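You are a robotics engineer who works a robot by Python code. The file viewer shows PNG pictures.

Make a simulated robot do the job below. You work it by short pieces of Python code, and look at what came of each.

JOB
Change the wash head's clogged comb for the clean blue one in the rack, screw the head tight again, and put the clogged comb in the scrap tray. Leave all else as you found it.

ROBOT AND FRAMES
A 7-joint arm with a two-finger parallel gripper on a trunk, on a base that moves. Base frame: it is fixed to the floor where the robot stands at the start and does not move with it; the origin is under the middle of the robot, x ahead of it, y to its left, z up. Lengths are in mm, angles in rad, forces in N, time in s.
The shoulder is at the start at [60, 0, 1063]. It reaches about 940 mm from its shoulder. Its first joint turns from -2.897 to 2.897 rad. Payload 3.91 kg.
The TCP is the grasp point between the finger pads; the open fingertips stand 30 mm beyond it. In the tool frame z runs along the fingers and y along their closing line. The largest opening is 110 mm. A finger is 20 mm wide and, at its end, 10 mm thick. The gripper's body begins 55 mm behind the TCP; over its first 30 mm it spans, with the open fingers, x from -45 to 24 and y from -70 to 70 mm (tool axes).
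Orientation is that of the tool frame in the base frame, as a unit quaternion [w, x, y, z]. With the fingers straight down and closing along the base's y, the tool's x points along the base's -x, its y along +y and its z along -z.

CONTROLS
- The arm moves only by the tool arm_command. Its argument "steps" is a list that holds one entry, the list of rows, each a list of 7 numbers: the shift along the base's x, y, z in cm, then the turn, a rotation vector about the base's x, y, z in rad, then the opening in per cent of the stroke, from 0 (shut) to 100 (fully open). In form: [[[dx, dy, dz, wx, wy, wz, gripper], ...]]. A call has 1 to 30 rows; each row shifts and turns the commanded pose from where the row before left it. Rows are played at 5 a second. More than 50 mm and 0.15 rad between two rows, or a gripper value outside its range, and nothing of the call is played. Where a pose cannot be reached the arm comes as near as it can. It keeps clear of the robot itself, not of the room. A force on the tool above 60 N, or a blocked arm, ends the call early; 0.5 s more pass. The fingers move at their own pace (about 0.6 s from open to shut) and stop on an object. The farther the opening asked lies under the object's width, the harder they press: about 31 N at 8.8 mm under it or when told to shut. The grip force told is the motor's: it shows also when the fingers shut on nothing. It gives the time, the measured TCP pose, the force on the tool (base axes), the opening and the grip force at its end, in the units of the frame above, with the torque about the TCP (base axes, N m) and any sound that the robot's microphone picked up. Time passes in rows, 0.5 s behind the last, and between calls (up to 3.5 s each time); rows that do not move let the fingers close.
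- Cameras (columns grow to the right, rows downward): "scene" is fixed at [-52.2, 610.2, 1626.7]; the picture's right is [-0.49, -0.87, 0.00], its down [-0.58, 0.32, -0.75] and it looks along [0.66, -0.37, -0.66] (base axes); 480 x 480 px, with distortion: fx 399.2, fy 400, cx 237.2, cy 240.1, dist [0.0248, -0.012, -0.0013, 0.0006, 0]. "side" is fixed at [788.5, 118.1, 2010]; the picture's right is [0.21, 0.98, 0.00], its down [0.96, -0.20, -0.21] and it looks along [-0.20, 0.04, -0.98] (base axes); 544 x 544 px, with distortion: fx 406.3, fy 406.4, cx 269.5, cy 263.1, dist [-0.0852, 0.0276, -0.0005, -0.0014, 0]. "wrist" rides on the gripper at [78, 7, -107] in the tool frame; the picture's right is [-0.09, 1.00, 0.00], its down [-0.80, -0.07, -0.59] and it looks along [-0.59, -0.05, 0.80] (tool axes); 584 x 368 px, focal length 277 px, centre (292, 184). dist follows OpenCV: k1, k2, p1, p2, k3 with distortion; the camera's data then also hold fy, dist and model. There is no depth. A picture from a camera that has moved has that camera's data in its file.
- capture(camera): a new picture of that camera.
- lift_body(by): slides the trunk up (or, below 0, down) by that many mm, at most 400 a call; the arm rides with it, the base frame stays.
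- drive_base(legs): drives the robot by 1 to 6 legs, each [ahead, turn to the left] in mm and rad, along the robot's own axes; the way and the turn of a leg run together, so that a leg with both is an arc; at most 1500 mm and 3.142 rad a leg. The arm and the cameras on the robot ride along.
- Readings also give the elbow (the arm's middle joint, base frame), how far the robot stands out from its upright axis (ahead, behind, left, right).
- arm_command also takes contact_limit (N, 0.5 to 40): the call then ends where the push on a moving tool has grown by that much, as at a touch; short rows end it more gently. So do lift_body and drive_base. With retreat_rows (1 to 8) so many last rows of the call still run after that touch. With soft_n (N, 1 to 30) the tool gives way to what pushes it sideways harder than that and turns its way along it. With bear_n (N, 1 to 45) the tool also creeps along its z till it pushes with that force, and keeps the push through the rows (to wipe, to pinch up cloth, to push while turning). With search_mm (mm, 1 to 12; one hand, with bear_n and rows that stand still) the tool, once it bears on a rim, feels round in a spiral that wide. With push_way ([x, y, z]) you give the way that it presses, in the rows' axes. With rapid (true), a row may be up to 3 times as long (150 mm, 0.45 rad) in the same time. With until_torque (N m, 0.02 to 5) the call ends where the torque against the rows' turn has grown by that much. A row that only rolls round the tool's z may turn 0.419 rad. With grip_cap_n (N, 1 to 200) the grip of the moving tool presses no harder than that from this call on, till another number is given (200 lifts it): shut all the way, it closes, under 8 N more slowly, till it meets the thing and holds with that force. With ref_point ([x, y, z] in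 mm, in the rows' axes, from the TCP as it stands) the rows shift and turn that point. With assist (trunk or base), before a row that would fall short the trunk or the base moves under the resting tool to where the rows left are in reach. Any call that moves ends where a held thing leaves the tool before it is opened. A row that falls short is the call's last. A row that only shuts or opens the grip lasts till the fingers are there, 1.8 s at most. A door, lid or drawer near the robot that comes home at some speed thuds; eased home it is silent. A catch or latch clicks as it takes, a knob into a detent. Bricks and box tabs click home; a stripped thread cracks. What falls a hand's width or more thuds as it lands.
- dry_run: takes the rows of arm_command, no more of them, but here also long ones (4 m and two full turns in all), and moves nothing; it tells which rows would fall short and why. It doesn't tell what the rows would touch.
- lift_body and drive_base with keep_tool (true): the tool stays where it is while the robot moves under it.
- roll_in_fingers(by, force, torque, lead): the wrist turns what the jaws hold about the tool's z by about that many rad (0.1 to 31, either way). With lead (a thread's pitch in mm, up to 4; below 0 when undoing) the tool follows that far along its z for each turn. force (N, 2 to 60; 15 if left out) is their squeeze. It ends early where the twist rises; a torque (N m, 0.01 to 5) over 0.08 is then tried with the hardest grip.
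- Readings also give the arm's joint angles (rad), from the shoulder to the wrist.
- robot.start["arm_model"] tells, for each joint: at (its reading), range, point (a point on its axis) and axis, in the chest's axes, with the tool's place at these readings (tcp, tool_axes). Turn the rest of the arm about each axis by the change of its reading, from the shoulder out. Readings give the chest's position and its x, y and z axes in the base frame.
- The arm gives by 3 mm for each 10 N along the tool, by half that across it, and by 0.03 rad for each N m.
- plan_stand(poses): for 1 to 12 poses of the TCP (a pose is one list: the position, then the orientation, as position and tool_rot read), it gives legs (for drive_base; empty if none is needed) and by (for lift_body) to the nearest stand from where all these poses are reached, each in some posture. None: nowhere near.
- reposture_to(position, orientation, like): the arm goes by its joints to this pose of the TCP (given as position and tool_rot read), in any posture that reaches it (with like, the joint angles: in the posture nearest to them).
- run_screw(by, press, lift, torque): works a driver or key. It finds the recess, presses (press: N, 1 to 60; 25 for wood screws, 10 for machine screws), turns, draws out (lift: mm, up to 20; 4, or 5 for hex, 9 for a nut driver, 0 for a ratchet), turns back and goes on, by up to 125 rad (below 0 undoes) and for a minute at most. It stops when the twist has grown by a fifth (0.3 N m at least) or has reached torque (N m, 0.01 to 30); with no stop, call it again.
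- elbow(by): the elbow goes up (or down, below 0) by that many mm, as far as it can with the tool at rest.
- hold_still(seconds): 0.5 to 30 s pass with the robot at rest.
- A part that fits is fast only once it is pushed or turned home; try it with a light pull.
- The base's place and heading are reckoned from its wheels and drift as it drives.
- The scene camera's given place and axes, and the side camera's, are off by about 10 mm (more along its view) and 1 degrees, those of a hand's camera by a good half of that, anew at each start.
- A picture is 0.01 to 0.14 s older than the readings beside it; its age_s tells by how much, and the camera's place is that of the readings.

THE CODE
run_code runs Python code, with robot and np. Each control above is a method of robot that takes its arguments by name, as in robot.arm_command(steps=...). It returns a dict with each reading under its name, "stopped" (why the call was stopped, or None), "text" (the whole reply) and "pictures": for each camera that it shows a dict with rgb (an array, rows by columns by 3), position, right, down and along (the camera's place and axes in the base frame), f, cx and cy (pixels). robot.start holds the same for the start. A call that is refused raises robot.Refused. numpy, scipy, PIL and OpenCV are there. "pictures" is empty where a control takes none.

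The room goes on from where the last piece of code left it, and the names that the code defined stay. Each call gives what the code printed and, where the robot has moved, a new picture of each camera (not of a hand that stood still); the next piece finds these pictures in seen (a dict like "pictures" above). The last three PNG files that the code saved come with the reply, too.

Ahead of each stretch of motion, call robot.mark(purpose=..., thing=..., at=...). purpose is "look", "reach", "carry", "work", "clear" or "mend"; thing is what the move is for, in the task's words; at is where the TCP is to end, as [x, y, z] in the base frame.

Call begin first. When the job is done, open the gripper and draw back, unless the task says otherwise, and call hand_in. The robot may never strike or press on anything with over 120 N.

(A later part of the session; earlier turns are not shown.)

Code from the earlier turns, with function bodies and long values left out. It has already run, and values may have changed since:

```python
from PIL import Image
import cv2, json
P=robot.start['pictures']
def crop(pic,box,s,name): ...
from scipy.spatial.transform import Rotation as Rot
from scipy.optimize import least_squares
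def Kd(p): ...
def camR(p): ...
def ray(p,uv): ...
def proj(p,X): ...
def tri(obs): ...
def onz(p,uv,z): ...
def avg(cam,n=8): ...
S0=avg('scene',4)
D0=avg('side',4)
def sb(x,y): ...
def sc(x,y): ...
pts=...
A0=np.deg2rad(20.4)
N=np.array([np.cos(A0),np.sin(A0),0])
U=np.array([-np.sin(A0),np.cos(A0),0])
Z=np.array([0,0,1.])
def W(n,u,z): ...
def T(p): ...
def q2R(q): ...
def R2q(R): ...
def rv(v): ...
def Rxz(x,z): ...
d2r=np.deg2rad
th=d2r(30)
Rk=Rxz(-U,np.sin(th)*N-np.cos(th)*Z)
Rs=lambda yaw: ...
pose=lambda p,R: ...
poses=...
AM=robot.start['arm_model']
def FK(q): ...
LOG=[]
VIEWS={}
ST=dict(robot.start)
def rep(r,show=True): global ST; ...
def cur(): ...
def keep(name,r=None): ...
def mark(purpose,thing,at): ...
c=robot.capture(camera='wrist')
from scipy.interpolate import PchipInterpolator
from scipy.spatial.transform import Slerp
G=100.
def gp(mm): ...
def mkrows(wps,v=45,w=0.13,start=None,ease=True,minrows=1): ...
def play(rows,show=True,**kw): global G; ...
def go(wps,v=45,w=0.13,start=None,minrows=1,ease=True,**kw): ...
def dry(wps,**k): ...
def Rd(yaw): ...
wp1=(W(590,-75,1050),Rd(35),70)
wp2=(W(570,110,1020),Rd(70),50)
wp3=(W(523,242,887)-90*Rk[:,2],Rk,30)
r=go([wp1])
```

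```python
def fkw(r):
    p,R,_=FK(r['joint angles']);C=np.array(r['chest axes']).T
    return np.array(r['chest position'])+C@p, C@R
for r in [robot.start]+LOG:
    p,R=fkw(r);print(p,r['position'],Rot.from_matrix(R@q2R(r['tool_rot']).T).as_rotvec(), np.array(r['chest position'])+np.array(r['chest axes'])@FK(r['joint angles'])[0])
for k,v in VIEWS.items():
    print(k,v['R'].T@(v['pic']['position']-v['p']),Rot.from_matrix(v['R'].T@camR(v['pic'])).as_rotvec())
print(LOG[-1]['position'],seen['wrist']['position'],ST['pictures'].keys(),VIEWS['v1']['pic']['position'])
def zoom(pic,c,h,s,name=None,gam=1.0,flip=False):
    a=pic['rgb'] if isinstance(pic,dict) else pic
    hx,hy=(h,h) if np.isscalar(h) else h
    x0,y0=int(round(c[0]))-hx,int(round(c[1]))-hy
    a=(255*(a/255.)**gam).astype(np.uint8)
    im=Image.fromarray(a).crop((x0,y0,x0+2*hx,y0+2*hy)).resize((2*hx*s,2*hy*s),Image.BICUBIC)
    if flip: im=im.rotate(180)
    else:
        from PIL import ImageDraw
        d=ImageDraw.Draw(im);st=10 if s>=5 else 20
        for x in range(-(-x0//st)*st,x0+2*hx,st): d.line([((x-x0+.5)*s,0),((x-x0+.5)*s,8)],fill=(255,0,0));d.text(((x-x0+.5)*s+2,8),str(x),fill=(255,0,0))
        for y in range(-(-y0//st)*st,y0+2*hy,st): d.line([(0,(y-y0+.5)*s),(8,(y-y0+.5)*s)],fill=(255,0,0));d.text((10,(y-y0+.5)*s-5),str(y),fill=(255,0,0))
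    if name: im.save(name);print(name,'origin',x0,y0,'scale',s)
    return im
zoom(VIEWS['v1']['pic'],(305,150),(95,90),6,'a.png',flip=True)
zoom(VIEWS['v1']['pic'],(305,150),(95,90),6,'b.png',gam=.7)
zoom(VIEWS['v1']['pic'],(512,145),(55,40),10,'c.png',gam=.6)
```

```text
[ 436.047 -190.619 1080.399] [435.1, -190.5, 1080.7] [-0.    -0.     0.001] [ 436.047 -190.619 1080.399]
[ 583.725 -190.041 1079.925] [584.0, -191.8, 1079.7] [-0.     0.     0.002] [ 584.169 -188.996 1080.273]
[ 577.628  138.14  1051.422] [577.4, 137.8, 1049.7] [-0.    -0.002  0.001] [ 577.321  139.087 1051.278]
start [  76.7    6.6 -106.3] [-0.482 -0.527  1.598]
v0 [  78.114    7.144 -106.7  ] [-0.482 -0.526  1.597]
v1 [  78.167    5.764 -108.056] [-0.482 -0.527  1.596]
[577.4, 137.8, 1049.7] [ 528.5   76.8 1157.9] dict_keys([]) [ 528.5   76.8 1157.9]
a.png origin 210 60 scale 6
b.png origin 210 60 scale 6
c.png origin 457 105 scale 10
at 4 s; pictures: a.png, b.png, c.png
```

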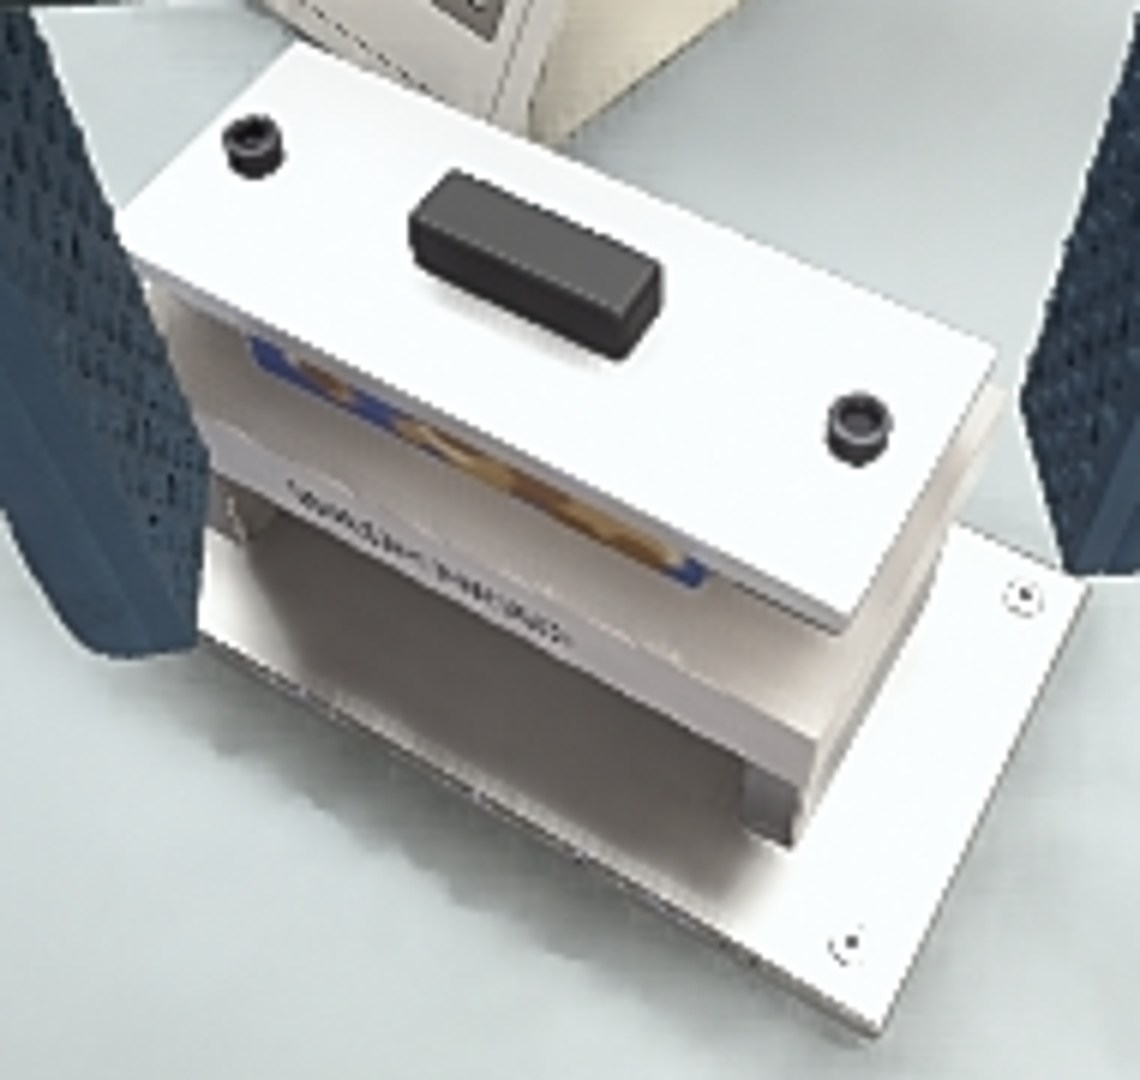

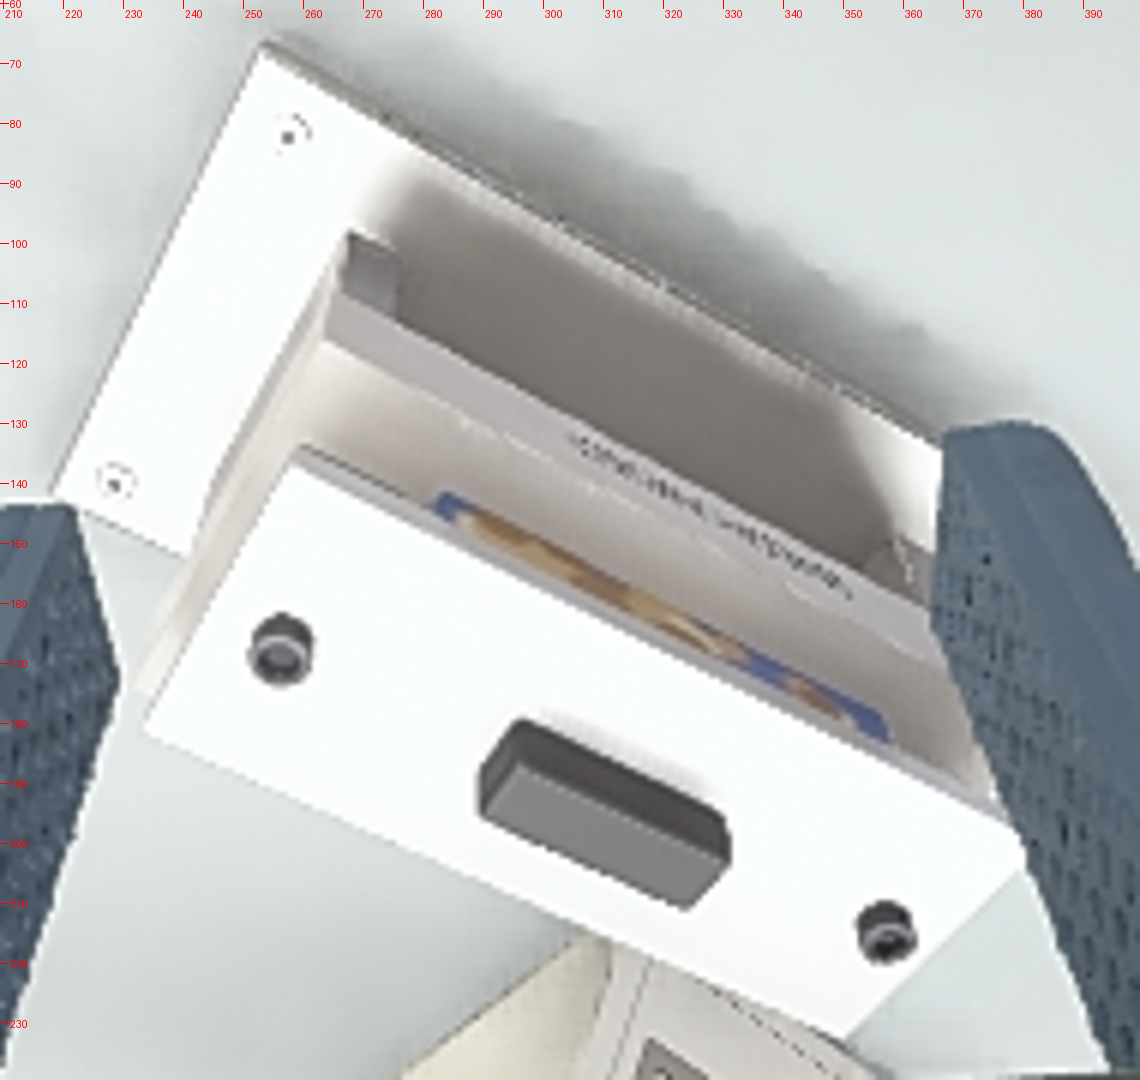

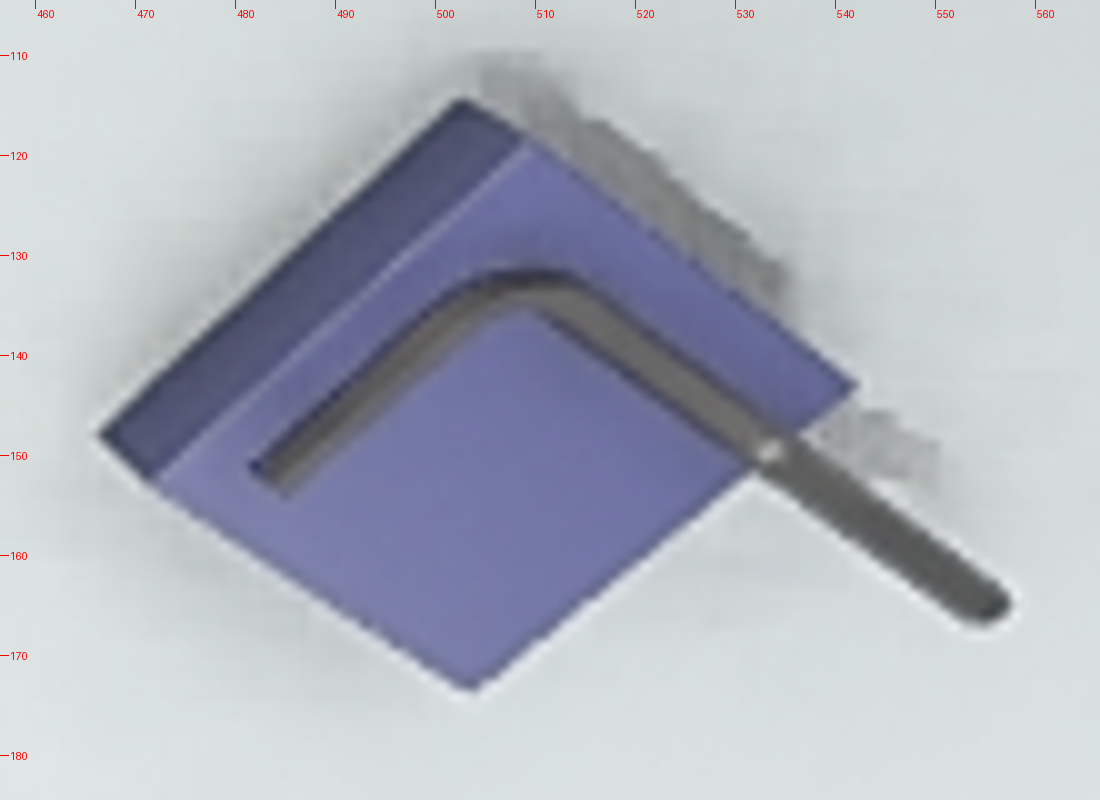

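```python
RC0=rv([-0.482,-0.5267,1.597]);PC0=np.array([77.9,6.6,-106.7])
def toolpose(pic):
    R=camR(pic)@RC0.T;return np.array(pic['position'])-R@PC0,R
def cur():
    return toolpose(robot.capture(camera='wrist')['pictures']['wrist'])
print(T(cur()[0]))
wp2=(W(570,120,1000),Rd(75),60)
r=go([wp2]);print(T(cur()[0]),T(fkw(r)[0]),r['chest position'])
crop(keep('v2'),(0,0,584,368),2,'a.png')
for k,r in zip(['v0','v1','v2'],LOG): print(toolpose(VIEWS[k]['pic'])[0]-FK(r['joint angles'])[0])
```

```text
[ 589.519  -72.9   1051.095]
t 5.9 T [571.  119.7 997. ] F [-0.3 -0.8  0.5] M [-0.015  0.016  0.   ] w 66.2 0.2 q [-0.442, 0.309, 0.452, 2.051, -0.183, 0.815, -0.668] stop None []
[572.346 121.06  997.793] [571.4   121.325 997.924] [148.3, 1.4, 1063.0]
wrist noise 1.9289852934543723
[ 148.346   -0.456 1062.527]
[ 148.582   -0.152 1062.745]
[ 149.591    1.118 1062.775]
at 6 s; pictures: scene, wrist, side, a.png
```

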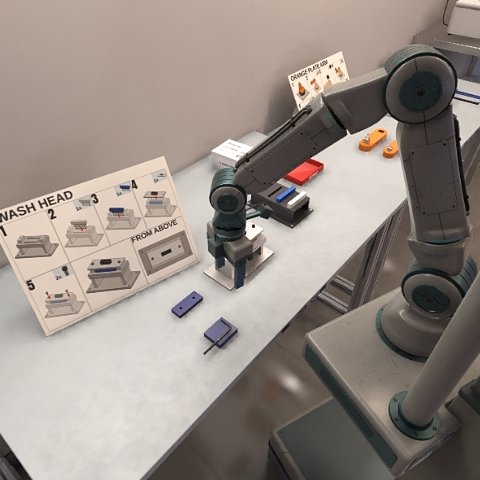

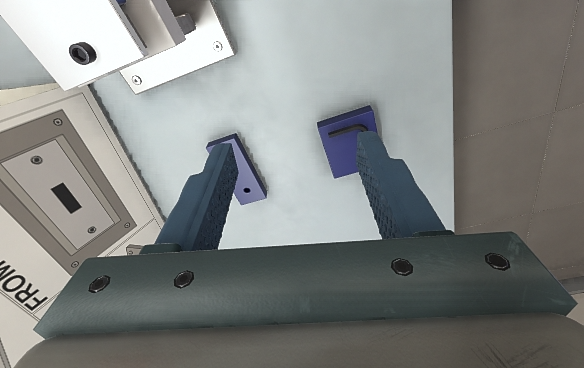

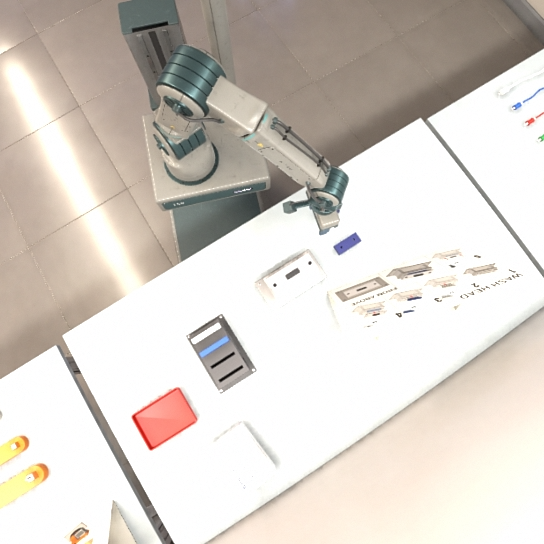

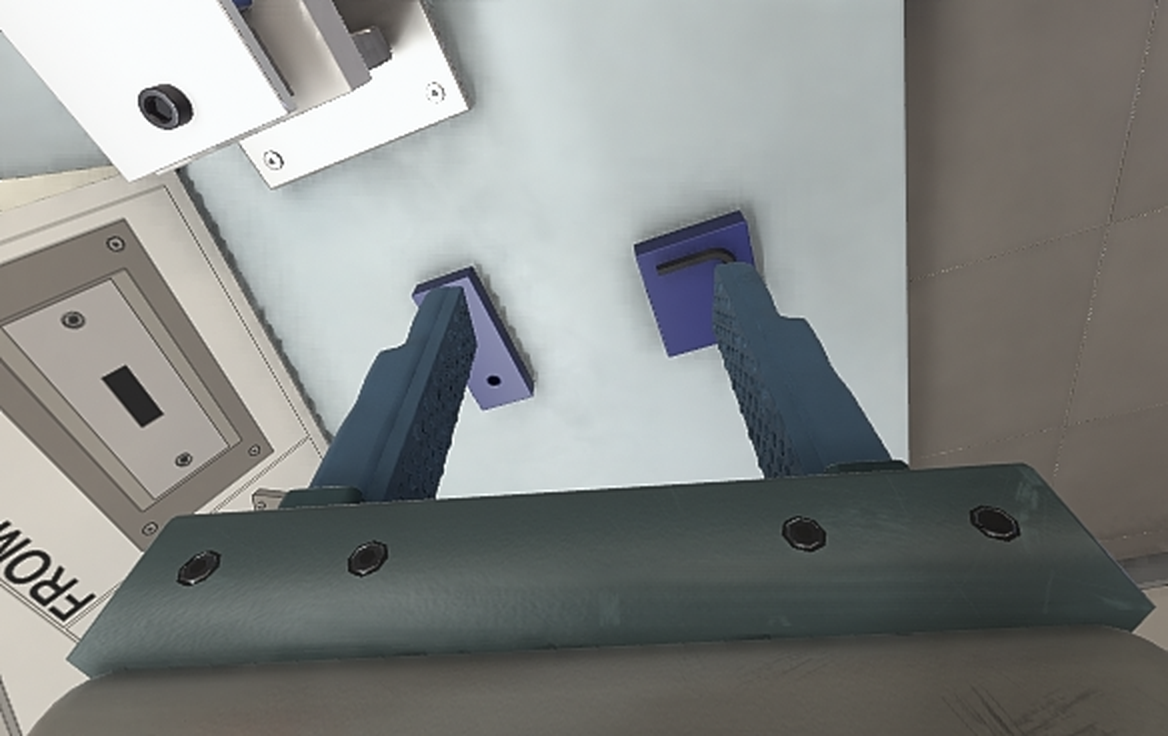

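```python
v2=VIEWS['v2']['pic']
zoom(v2,(140,55),(105,55),6,'a.png',gam=.7)
zoom(v2,(295,155),(100,55),6,'b.png',gam=.7)
def rect(pic,c,h,s,name=None,gam=1.,ex=None,ey=None,grid=5,lohi=None):
    """plane view: columns along -U (right), rows along -N (toward robot)"""
    ex=-U if ex is None else ex;ey=-N if ey is None else ey
    hx,hy=(h,h) if np.isscalar(h) else h
    xs=np.arange(-hx*s,hx*s+1)/s;ys=np.arange(-hy*s,hy*s+1)/s;X,Y=np.meshgrid(xs,ys)
    Pw=np.array(c)+X[...,None]*ex+Y[...,None]*ey
    if 'dist' in pic: uv=proj(pic,Pw.reshape(-1,3)).reshape(*X.shape,2).astype(np.float32)
    else:
        Xc=(Pw-pic['position'])@camR(pic);uv=(Xc[...,:2]/Xc[...,2:]*pic['f']+[pic['cx'],pic['cy']]).astype(np.float32)
    a=cv2.remap(pic['rgb'],uv[...,0],uv[...,1],cv2.INTER_CUBIC)/255.
    if lohi: a=np.clip((a*255-lohi[0])/(lohi[1]-lohi[0]),0,1)
    im=Image.fromarray((255*a**gam).astype(np.uint8))
    from PIL import ImageDraw
    d=ImageDraw.Draw(im)
    if grid:
        for x in np.arange(-(hx//grid)*grid,hx+1e-6,grid):
            for y in np.arange(-(hy//grid)*grid,hy+1e-6,grid):
                px,py=(x+hx)*s,(y+hy)*s;k=4 if x==0 and y==0 else 1
                d.line([(px-k,py),(px+k,py)],fill=(255,0,0));d.line([(px,py-k),(px,py+k)],fill=(255,0,0))
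    if name: im.save(name)
    return im
def side(ims,name):
    o=Image.new('RGB',(sum(i.width+4 for i in ims),max(i.height for i in ims)));x=0
    for i in ims:o.paste(i,(x,0));x+=i.width+4
    o.save(name)
v1=VIEWS['v1']['pic']
X,e=tri([(v1,(357.5,216.3)),(v2,(80,54.3))]);print(T(X),e)
XR=onz(v1,(256,169.2),X[2]);print(T(XR))
side([rect(v2,X,8,28,gam=.6,grid=2),rect(v1,X,8,28,gam=.6,grid=2),rect(v1,XR,8,28,gam=.6,grid=2)],'c.png')
```

```text
a.png origin 35 0 scale 6
b.png origin 195 100 scale 6
[654.858  39.9   954.934] [0.93, 0.93]
[653.594 -72.665 954.934]
at 6 s; pictures: a.png, b.png, c.png
```

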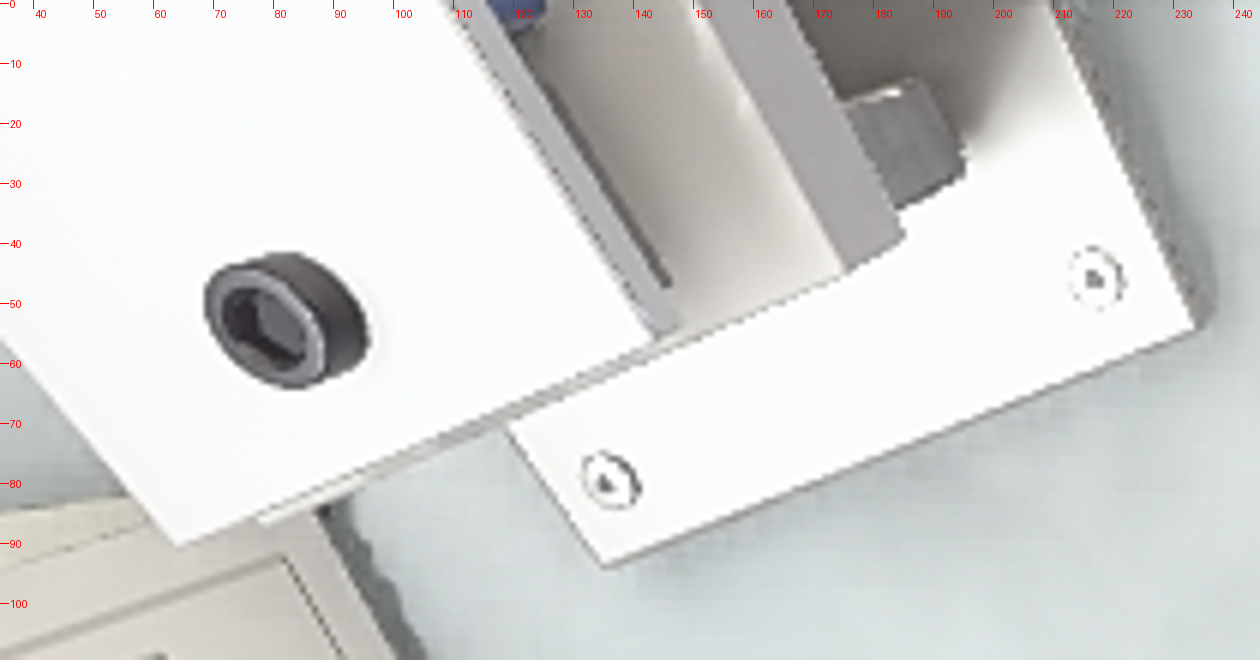

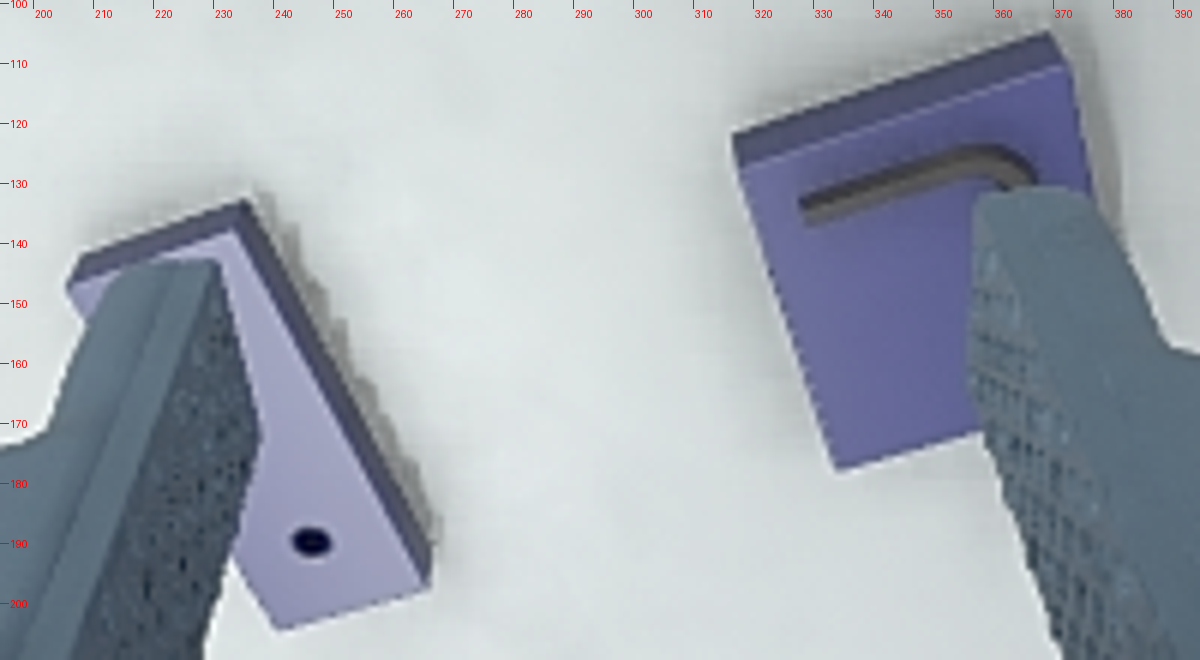

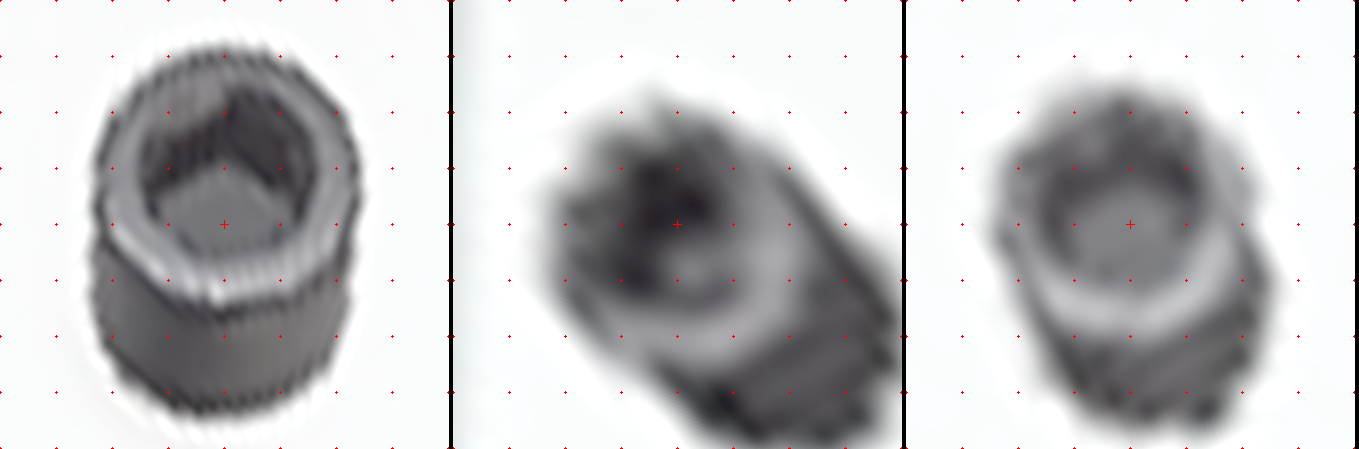

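```python
v0=VIEWS['v0']['pic'];vs=VIEWS['start']['pic']
side([zoom(v0,(178,170),(36,36),9,gam=.6),zoom(vs,(420,152),(36,36),9,gam=.6)],'a.png')
side([zoom(v2,(218,165),(36,36),9,gam=.6),zoom(v1,(385,155),(36,36),9,gam=.6)],'b.png')
side([zoom(v0,(575,95),(12,45),9),zoom(v0,(443,131),(12,12),9),zoom(v0,(363,160),(12,12),9),zoom(v1,(111,23),(12,12),9),zoom(v1,(87,161),(12,12),9)],'c.png')
def tcam(Rc=RC0,Pc=PC0,f=276.6,rgb=None): return dict(position=Pc,right=Rc[:,0],down=Rc[:,1],along=Rc[:,2],f=f,cx=291.5,cy=183.5,rgb=rgb)
for w in (110,76,66):
    print(w,proj(tcam(),[[10,-w/2,30],[-10,-w/2,30],[10,w/2,30],[-10,w/2,30]]).ravel())
```

```text
110 [191.648 142.769 201.763 172.504 393.108 126.571 388.616 158.587]
76 [221.785 140.346 229.782 170.417 360.949 129.157 358.859 160.803]
66 [230.716 139.628 238.081 169.799 351.564 129.911 350.169 161.451]
at 6 s; pictures: a.png, b.png, c.png
```

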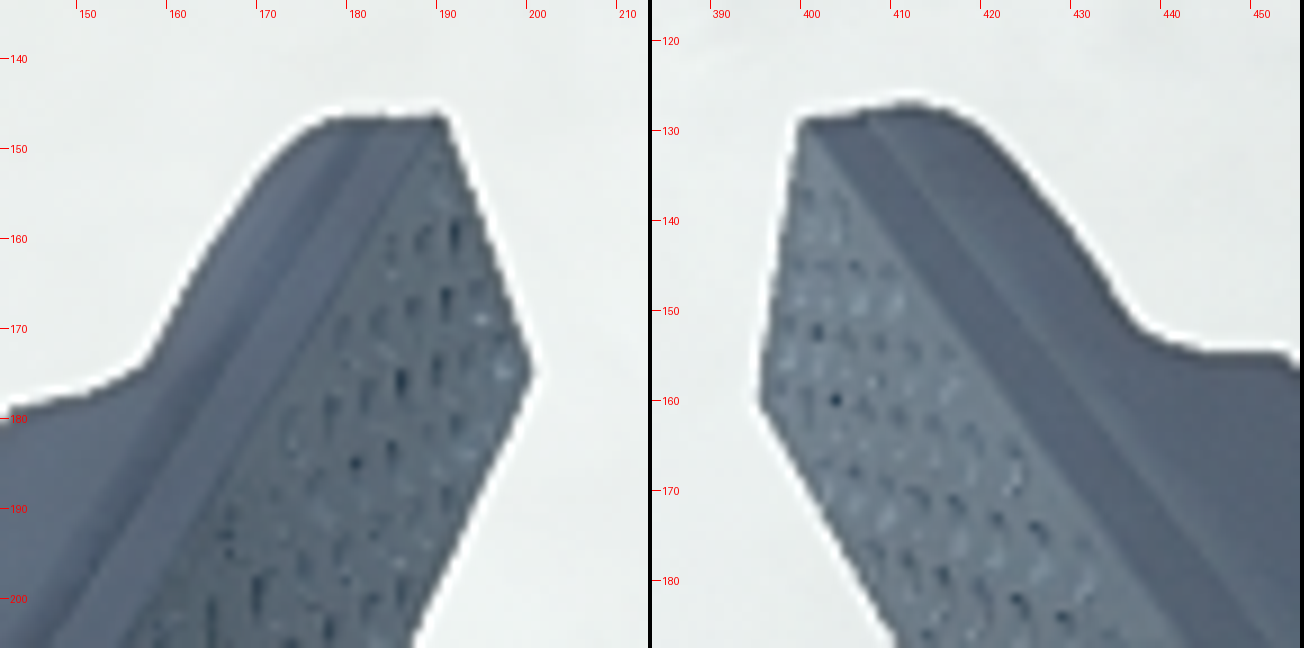

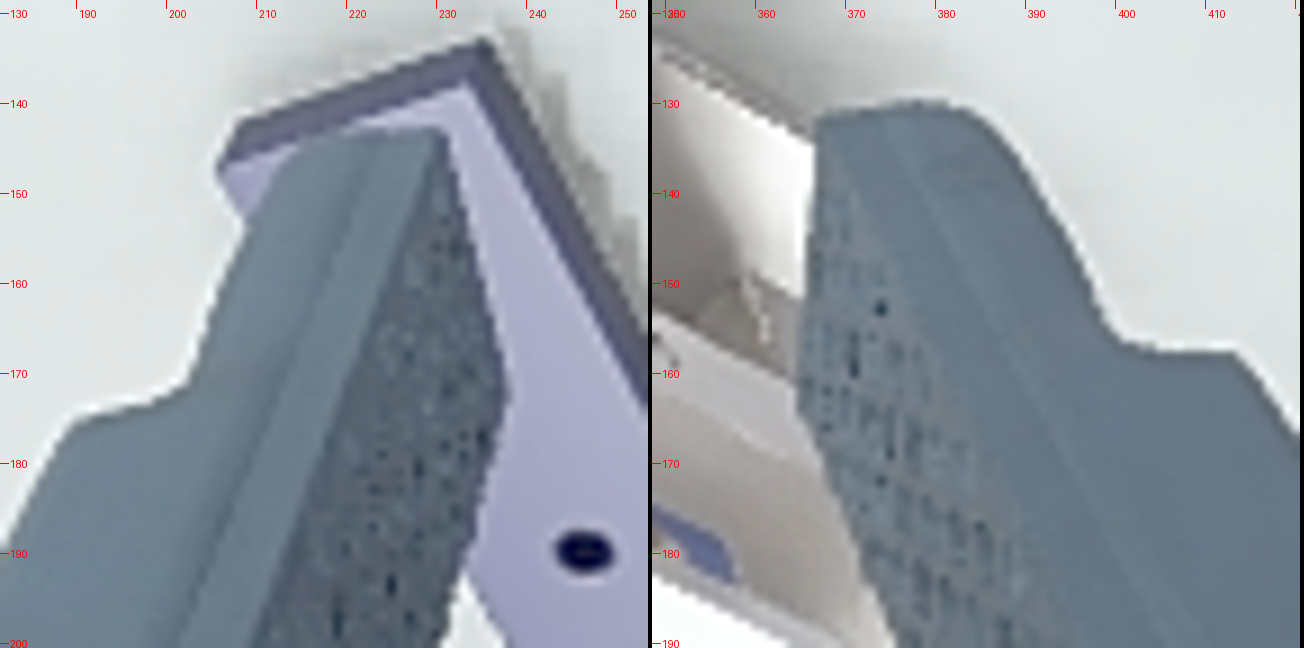

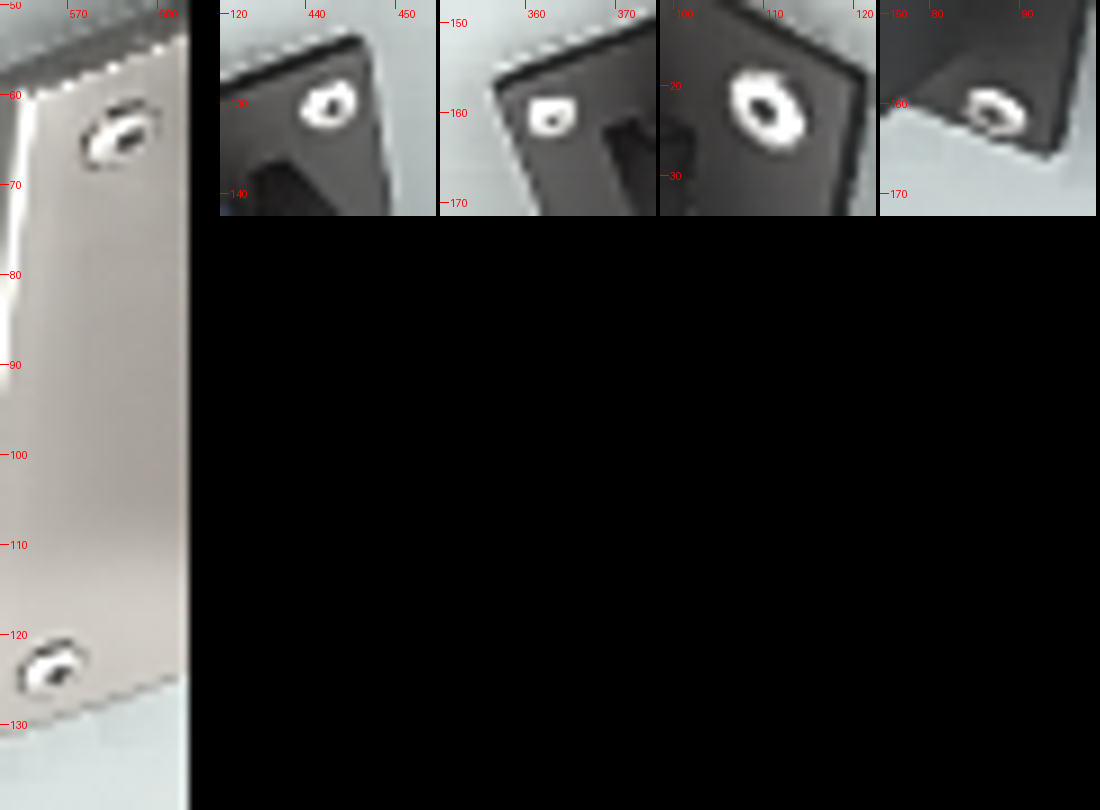

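```python
def px(o,s,x,y): return (o[0]+x/s-.5,o[1]+y/s-.5)
b1=lambda x,y:px((210,60),6,x,y);c1=lambda x,y:px((457,105),10,x,y);a2=lambda x,y:px((35,0),6,x,y);b2=lambda x,y:px((195,100),6,x,y)
OBS={'v0':{'pFR':(576.2,65.0),'pBR':(568.9,124.5),'rFL':(443.0,130.5),'rFR':(362.9,160.8)},
'v1':{'pFR':b1(288.5,137.5),'pBR':b1(115,484),'rFL':(110.2,22.7),'rBL':(86.9,161.2),'cBL':b1(845,1040),'cFR':b1(291,462),'cBR':b1(141,730),'sL':b1(888,942),'sR':b1(279,661),
      'kFR':c1(527,143),'kBR':c1(151,483),'kBL':c1(471,694),'kFL':c1(860,383),'kFRb':c1(463,96),'kBRb':c1(96,434),'ktip':c1(270,480),'kend':c1(990,608)},
'v2':{'pFL':a2(1094.5,279),'pBL':a2(606,483),'cBL':a2(177,547),'cFL':a2(655,341),'sL':a2(268,326),
      'kFR':b2(1070,64),'kBR':b2(738,170),'kBL':b2(836,472),'kFRb':b2(1049,31),'kBRb':b2(731,134),'ktip':b2(801,213),'hL':b2(311.5,542)}}
FING=[(110.2,-1,1,(191.0,146.0)),(110.2,-1,-1,(200.9,175.2)),(110.2,1,1,(399.8,128.6)),(110.2,1,-1,(395.3,160.2)),(66.2,-1,1,(231.0,142.8)),(66.2,-1,-1,(238.2,172.6)),(75.9,1,1,(366.7,131.3)),(75.9,1,-1,(364.6,163.0))]
SAMEZ=[['pFR','pBR','pFL','pBL'],['kFR','kBR','kBL','kFL'],['kFRb','kBRb'],['cBL','cFR','cBR','cFL'],['sL','sR'],['rFL','rFR','rBL'],['ktip','kend'],['hL','hR']]
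SAMEXY=[['kFR','kFRb'],['kBR','kBRb']]
PRI={}
CAL=dict(Rc=RC0,Pc=PC0,f=276.6);DV={};PT={}
def wc(v,adj=True):
    """calibrated camera of a view name or picture"""
    pic=VIEWS[v]['pic'] if isinstance(v,str) else v
    p,R=toolpose(pic)
    if adj and isinstance(v,str) and v in DV: p=p+DV[v][:3];R=rv(DV[v][3:])@R
    return tcam(R@CAL['Rc'],p+R@CAL['Pc'],CAL['f'],pic['rgb'])
def tc(v):
    pic=VIEWS[v]['pic'] if isinstance(v,str) else v
    return tcam(CAL['Rc'],CAL['Pc'],CAL['f'],pic['rgb'])
def BA(show=True):
    vs_=list(OBS);names=sorted({k for v in OBS.values() for k in v});X0=[]
    for k in names:
        o=[(wc(v),OBS[v][k]) for v in vs_ if k in OBS[v]]
        X0.append(PT[k] if k in PT else (tri(o)[0] if len(o)>1 else onz(*o[0],880)))
    X0=np.array(X0);TP=[toolpose(VIEWS[v]['pic']) for v in vs_];ix={k:i for i,k in enumerate(names)};nv=len(vs_)
    def res(x,dbg=False):
        Rc=rv(x[:3])@RC0;Pc=PC0+x[3:6];f=276.6+x[6];dv=x[10:10+6*nv].reshape(-1,6);X=x[10+6*nv:].reshape(-1,3)
        out=[x[:3]/.01,x[3:6]/5,[x[6]/1.5,x[7]/.5,x[8]/.4,x[9]/.7],(dv[:,:3]/.4).ravel(),(dv[:,3:]/.0012).ravel(),((X-X0)/300).ravel()]
        pr=lambda Xt:(lambda c:c[...,:2]/c[...,2:]*f+[291.5,183.5])((Xt-Pc)@Rc)
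        for w,sy,sx,uv in FING:
            e=pr(np.array([sx*(10+x[8]),sy*(w/2+x[7]),30+x[9]]))-uv;out.append(e/.5)
            if dbg and abs(e).max()>.7:print('fing',w,sy,sx,e)
        for i,v in enumerate(vs_):
            p=TP[i][0]+dv[i,:3];R=rv(dv[i,3:])@TP[i][1];ks=list(OBS[v])
            e=pr((X[[ix[k] for k in ks]]-p)@R)-np.array([OBS[v][k] for k in ks]);out.append(e.ravel()/.4)
            if dbg:
                for k,ee in zip(ks,e):
                    if abs(ee).max()>.7:print(v,k,ee)
        for g in SAMEZ:
            z=np.array([X[ix[k],2] for k in g if k in ix])
            if len(z)>1: out.append((z-z.mean())/.15)
        for a,b in SAMEXY:
            if a in ix and b in ix: out.append((X[ix[a],:2]-X[ix[b],:2])/.2)
        for k,(val,sg) in PRI.items(): out.append((T(X[ix[k]])-val)/np.array(sg))
        return np.concatenate(out)
    s=least_squares(res,np.r_[np.zeros(10+6*nv),X0.ravel()],loss='soft_l1',f_scale=2,x_scale='jac');x=s.x;res(x,True)
    CAL.update(Rc=rv(x[:3])@RC0,Pc=PC0+x[3:6],f=276.6+x[6]);sd=np.sqrt(np.diag(np.linalg.inv(s.jac.T@s.jac)))
    print('cal',x[:10],'\nsd ',sd[:10],'cost',s.cost)
    for i,v in enumerate(vs_):
        DV[v]=x[10+6*i:16+6*i]
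        if show:print(v,DV[v])
    for i,k in enumerate(names):
        PT[k]=x[10+6*nv+3*i:][:3]
        if show is True or (show and k in show):print(k,T(PT[k]).round(2),sd[10+6*nv+3*i:][:3].round(1))
BA()
```

```text
cal [-0.    -0.003  0.004 -0.243 -1.294  4.448  1.087  0.389 -0.304 -0.081] 
sd  [0.003 0.004 0.003 1.002 0.664 1.332 1.315 0.334 0.13  0.697] cost 6.157477334027156
v0 [-0.026  0.    -0.025 -0.     0.    -0.   ]
v1 [ 0.16   0.073  0.159  0.    -0.    -0.   ]
v2 [-0.133 -0.073 -0.133 -0.     0.     0.   ]
cBL [683.67  51.87 945.21] [0.9 1.  1.8]
cBR [682.2  -84.62 945.21] [1.  0.9 1.8]
cFL [630.59  52.32 945.21] [0.6 0.9 1.8]
cFR [629.17 -84.39 945.21] [0.8 0.8 1.8]
hL [649.6  194.46 878.97] [ 47.2 183.4 232.7]
kBL [564.11 224.63 860.02] [0.8 2.1 2.5]
kBR [563.57 162.84 860.02] [0.6 1.6 2.5]
kBRb [563.62 162.82 847.22] [0.7 1.6 2.6]
kFL [512.21 224.66 860.02] [1.  2.  2.5]
kFR [512.16 163.19 860.02] [0.8 1.4 2.5]
kFRb [512.13 163.18 847.22] [0.8 1.4 2.6]
kend [523.18 265.24 863.32] [1.3 2.9 3. ]
ktip [555.9  171.82 863.32] [0.8 1.9 3. ]
pBL [697.33  68.63 856.42] [1.9 1.4 2.7]
pBR [ 696.17 -100.3   856.43] [1.7 1.3 2.7]
pFL [618.72  69.07 856.42] [1.1 1.1 2.7]
pFR [617.72 -99.88 856.41] [1.2 1.1 2.7]
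rBL [ 814.32 -245.01  854.12] [2.8 1.5 2.2]
rFL [ 637.45 -243.62  854.12] [1.4 1.  2.2]
rFR [ 636.91 -350.18  854.12] [1.9 1.1 2.2]
sL [657.57  40.14 949.91] [0.7 0.9 1.8]
sR [656.88 -72.53 949.91] [0.9 0.8 1.8]
at 6 s; pictures: none, as the robot has not moved
```

```python
KG=W(523,238,863.5)
r=go([(KG-75*Rk[:,2],Rk,gp(30))]);print(T(cur()[0]),T(KG-75*Rk[:,2]))
v3=keep('v3');zoom(v3,(290,95),(110,95),5,'a.png',gam=.7)
crop(v3,(0,0,584,368),2,'b.png')
```

```text
t 7.6 T [484.8 235.8 928.9] F [-0.3 -0.1  0.2] M [ 0.015 -0.016 -0.02 ] w 29.9 0.2 q [-1.241, 0.37, 0.161, 2.316, -1.272, 0.522, 0.611] stop None []
[483.822 235.834 929.625] [485.5   238.    928.452]
wrist noise 2.7747297127027224
a.png origin 180 0 scale 5
at 8 s; pictures: scene, wrist, side, a.png, b.png
```

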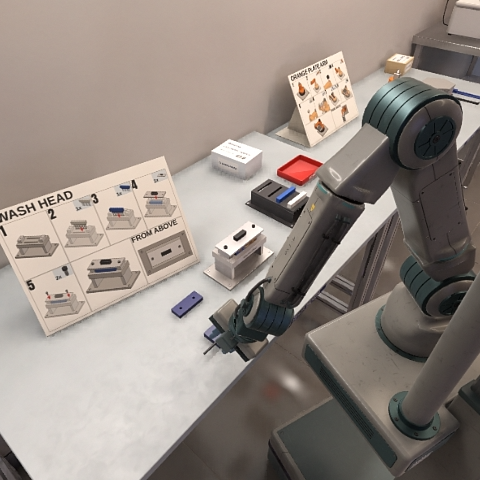

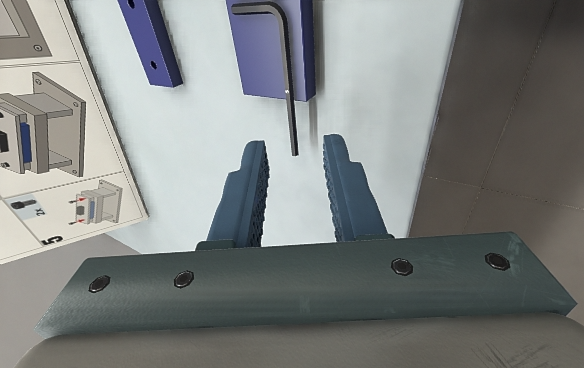

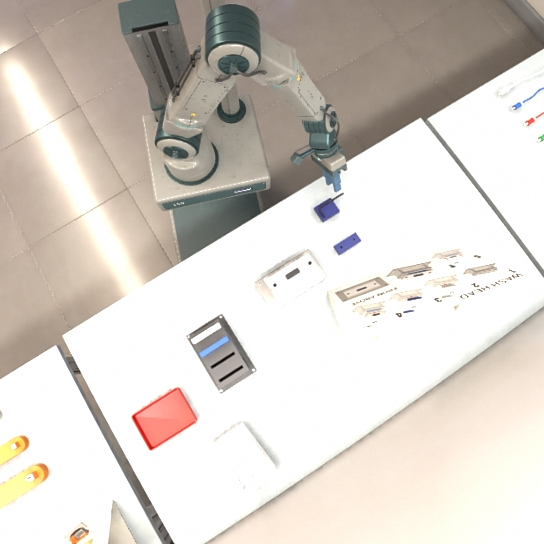

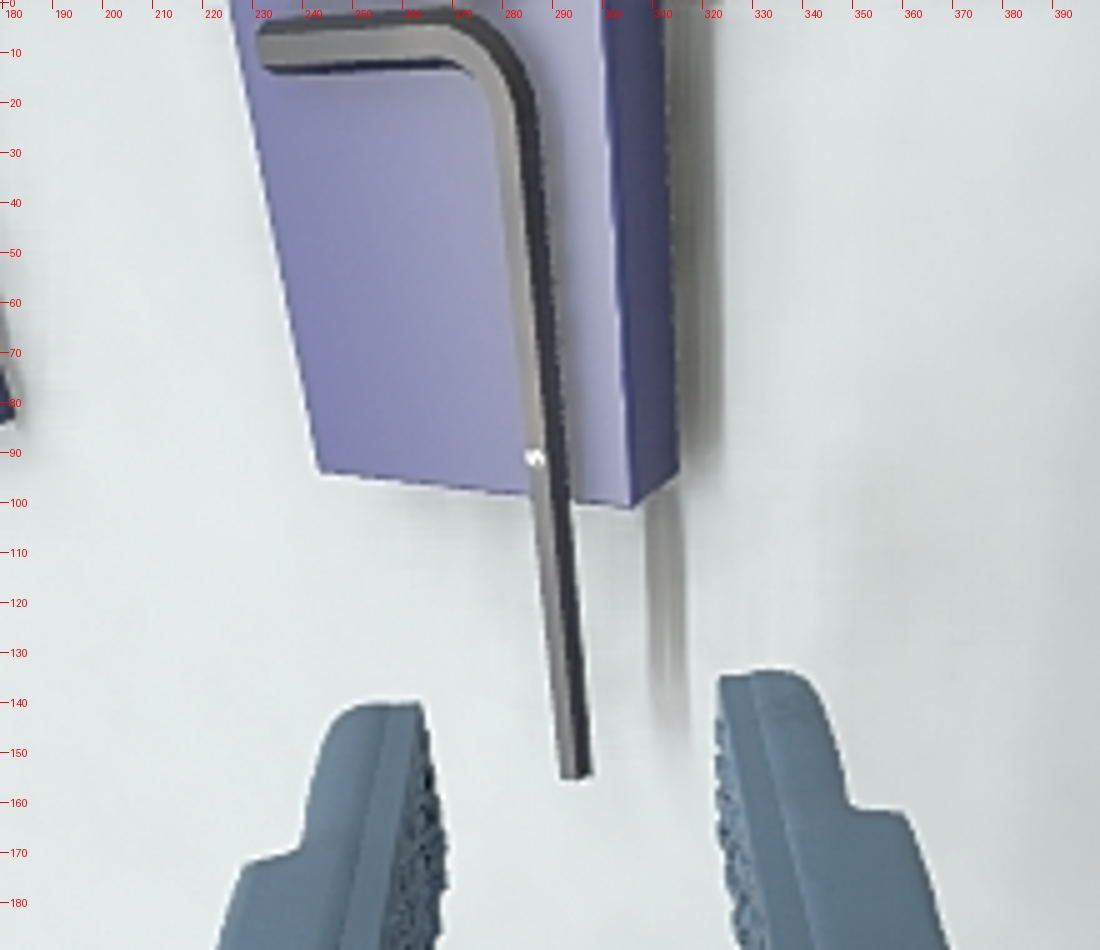

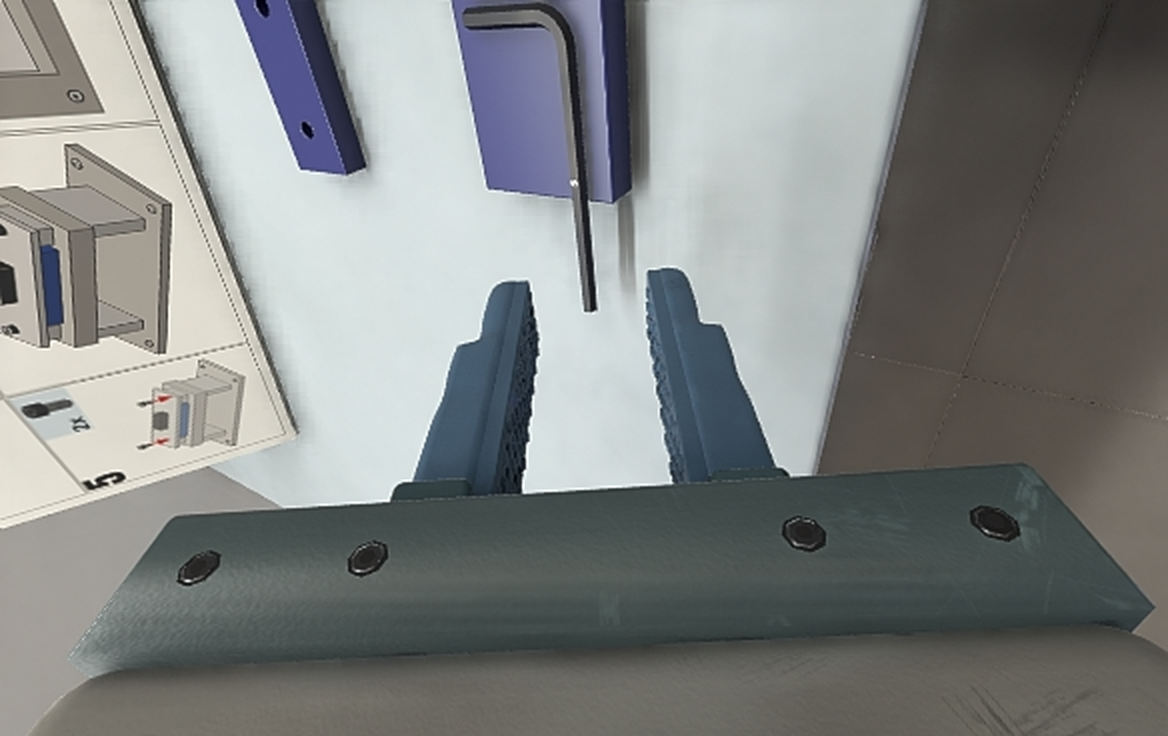

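```python
a3=lambda x,y:px((180,0),5,x,y)
OBS['v3']={'kBL':a3(317,472),'kFL':a3(632,510),'kFLb':a3(681,473),'kdot':a3(535,458),'ktip':a3(259,48),'kend':a3(578,775),'hL':(153.2,64.6),'hR':(131,2.8)}
OBS['v1']['kdot']=c1(769,451)
SAMEZ[2].append('kFLb');SAMEXY.append(['kFL','kFLb'])
FING+=[(29.9,-1,1,a3(421,703)),(29.9,1,1,a3(719,676))]
BA()
zoom(v3,(155,45),(45,45),10,'a.png',gam=.6)
c=W(535,215,PT['kend'][2])
side([rect(wc(v),c,(30,60),7,gam=.6,ex=N,ey=-U) for v in ('v1','v2','v3')],'b.png')
```

```text
v1 ktip [-0.419  0.712]
cal [-0.002 -0.003  0.004  0.258 -1.563  3.635  1.169  0.751 -0.233  0.102] 
sd  [0.003 0.003 0.002 0.814 0.488 1.077 1.28  0.219 0.113 0.66 ] cost 12.666994430095796
v0 [-0.019 -0.002 -0.033 -0.     0.    -0.   ]
v1 [ 0.234  0.098  0.158  0.    -0.    -0.   ]
v2 [-0.277 -0.281 -0.133 -0.001  0.     0.   ]
v3 [ 0.056  0.174  0.009  0.     0.    -0.   ]
cBL [682.62  51.23 946.5 ] [0.8 0.8 1.3]
cBR [681.21 -84.86 946.5 ] [0.9 0.8 1.4]
cFL [629.86  51.65 946.5 ] [0.6 0.7 1.4]
cFR [628.4  -84.65 946.5 ] [0.7 0.7 1.4]
hL [657.54 206.09 860.75] [0.9 1.2 1.1]
hR [656.67 161.89 860.75] [1.2 1.1 1.2]
kBL [563.21 222.16 863.08] [0.6 0.9 1.1]
kBR [562.76 161.14 863.06] [0.5 0.8 1.1]
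kBRb [562.79 161.16 849.79] [0.5 0.8 1.2]
kFL [511.63 222.48 863.11] [0.5 0.8 1.1]
kFLb [511.54 222.44 849.74] [0.5 0.8 1.2]
kFR [511.69 161.53 863.05] [0.5 0.7 1.1]
kFRb [511.65 161.57 849.8 ] [0.5 0.8 1.2]
kdot [522.34 214.98 868.61] [0.5 0.9 1.2]
kend [522.   262.15 866.87] [0.6 1.  1.1]
ktip [555.41 169.56 866.97] [0.5 0.7 1. ]
pBL [695.71  67.86 858.57] [1.6 1.2 2.4]
pBR [ 694.76 -100.39  858.58] [1.5 1.3 2.4]
pFL [617.7   68.27 858.57] [0.9 0.9 2.4]
pFR [616.66 -99.99 858.55] [1.  1.  2.4]
rBL [ 812.59 -244.37  855.62] [2.5 1.4 2. ]
rFL [ 636.58 -243.2   855.62] [1.3 0.8 2. ]
rFR [ 635.97 -349.59  855.62] [1.8 0.9 2. ]
sL [656.67  39.55 951.23] [0.7 0.7 1.3]
sR [656.   -72.83 951.23] [0.8 0.7 1.3]
a.png origin 110 0 scale 10
at 8 s; pictures: a.png, b.png
```

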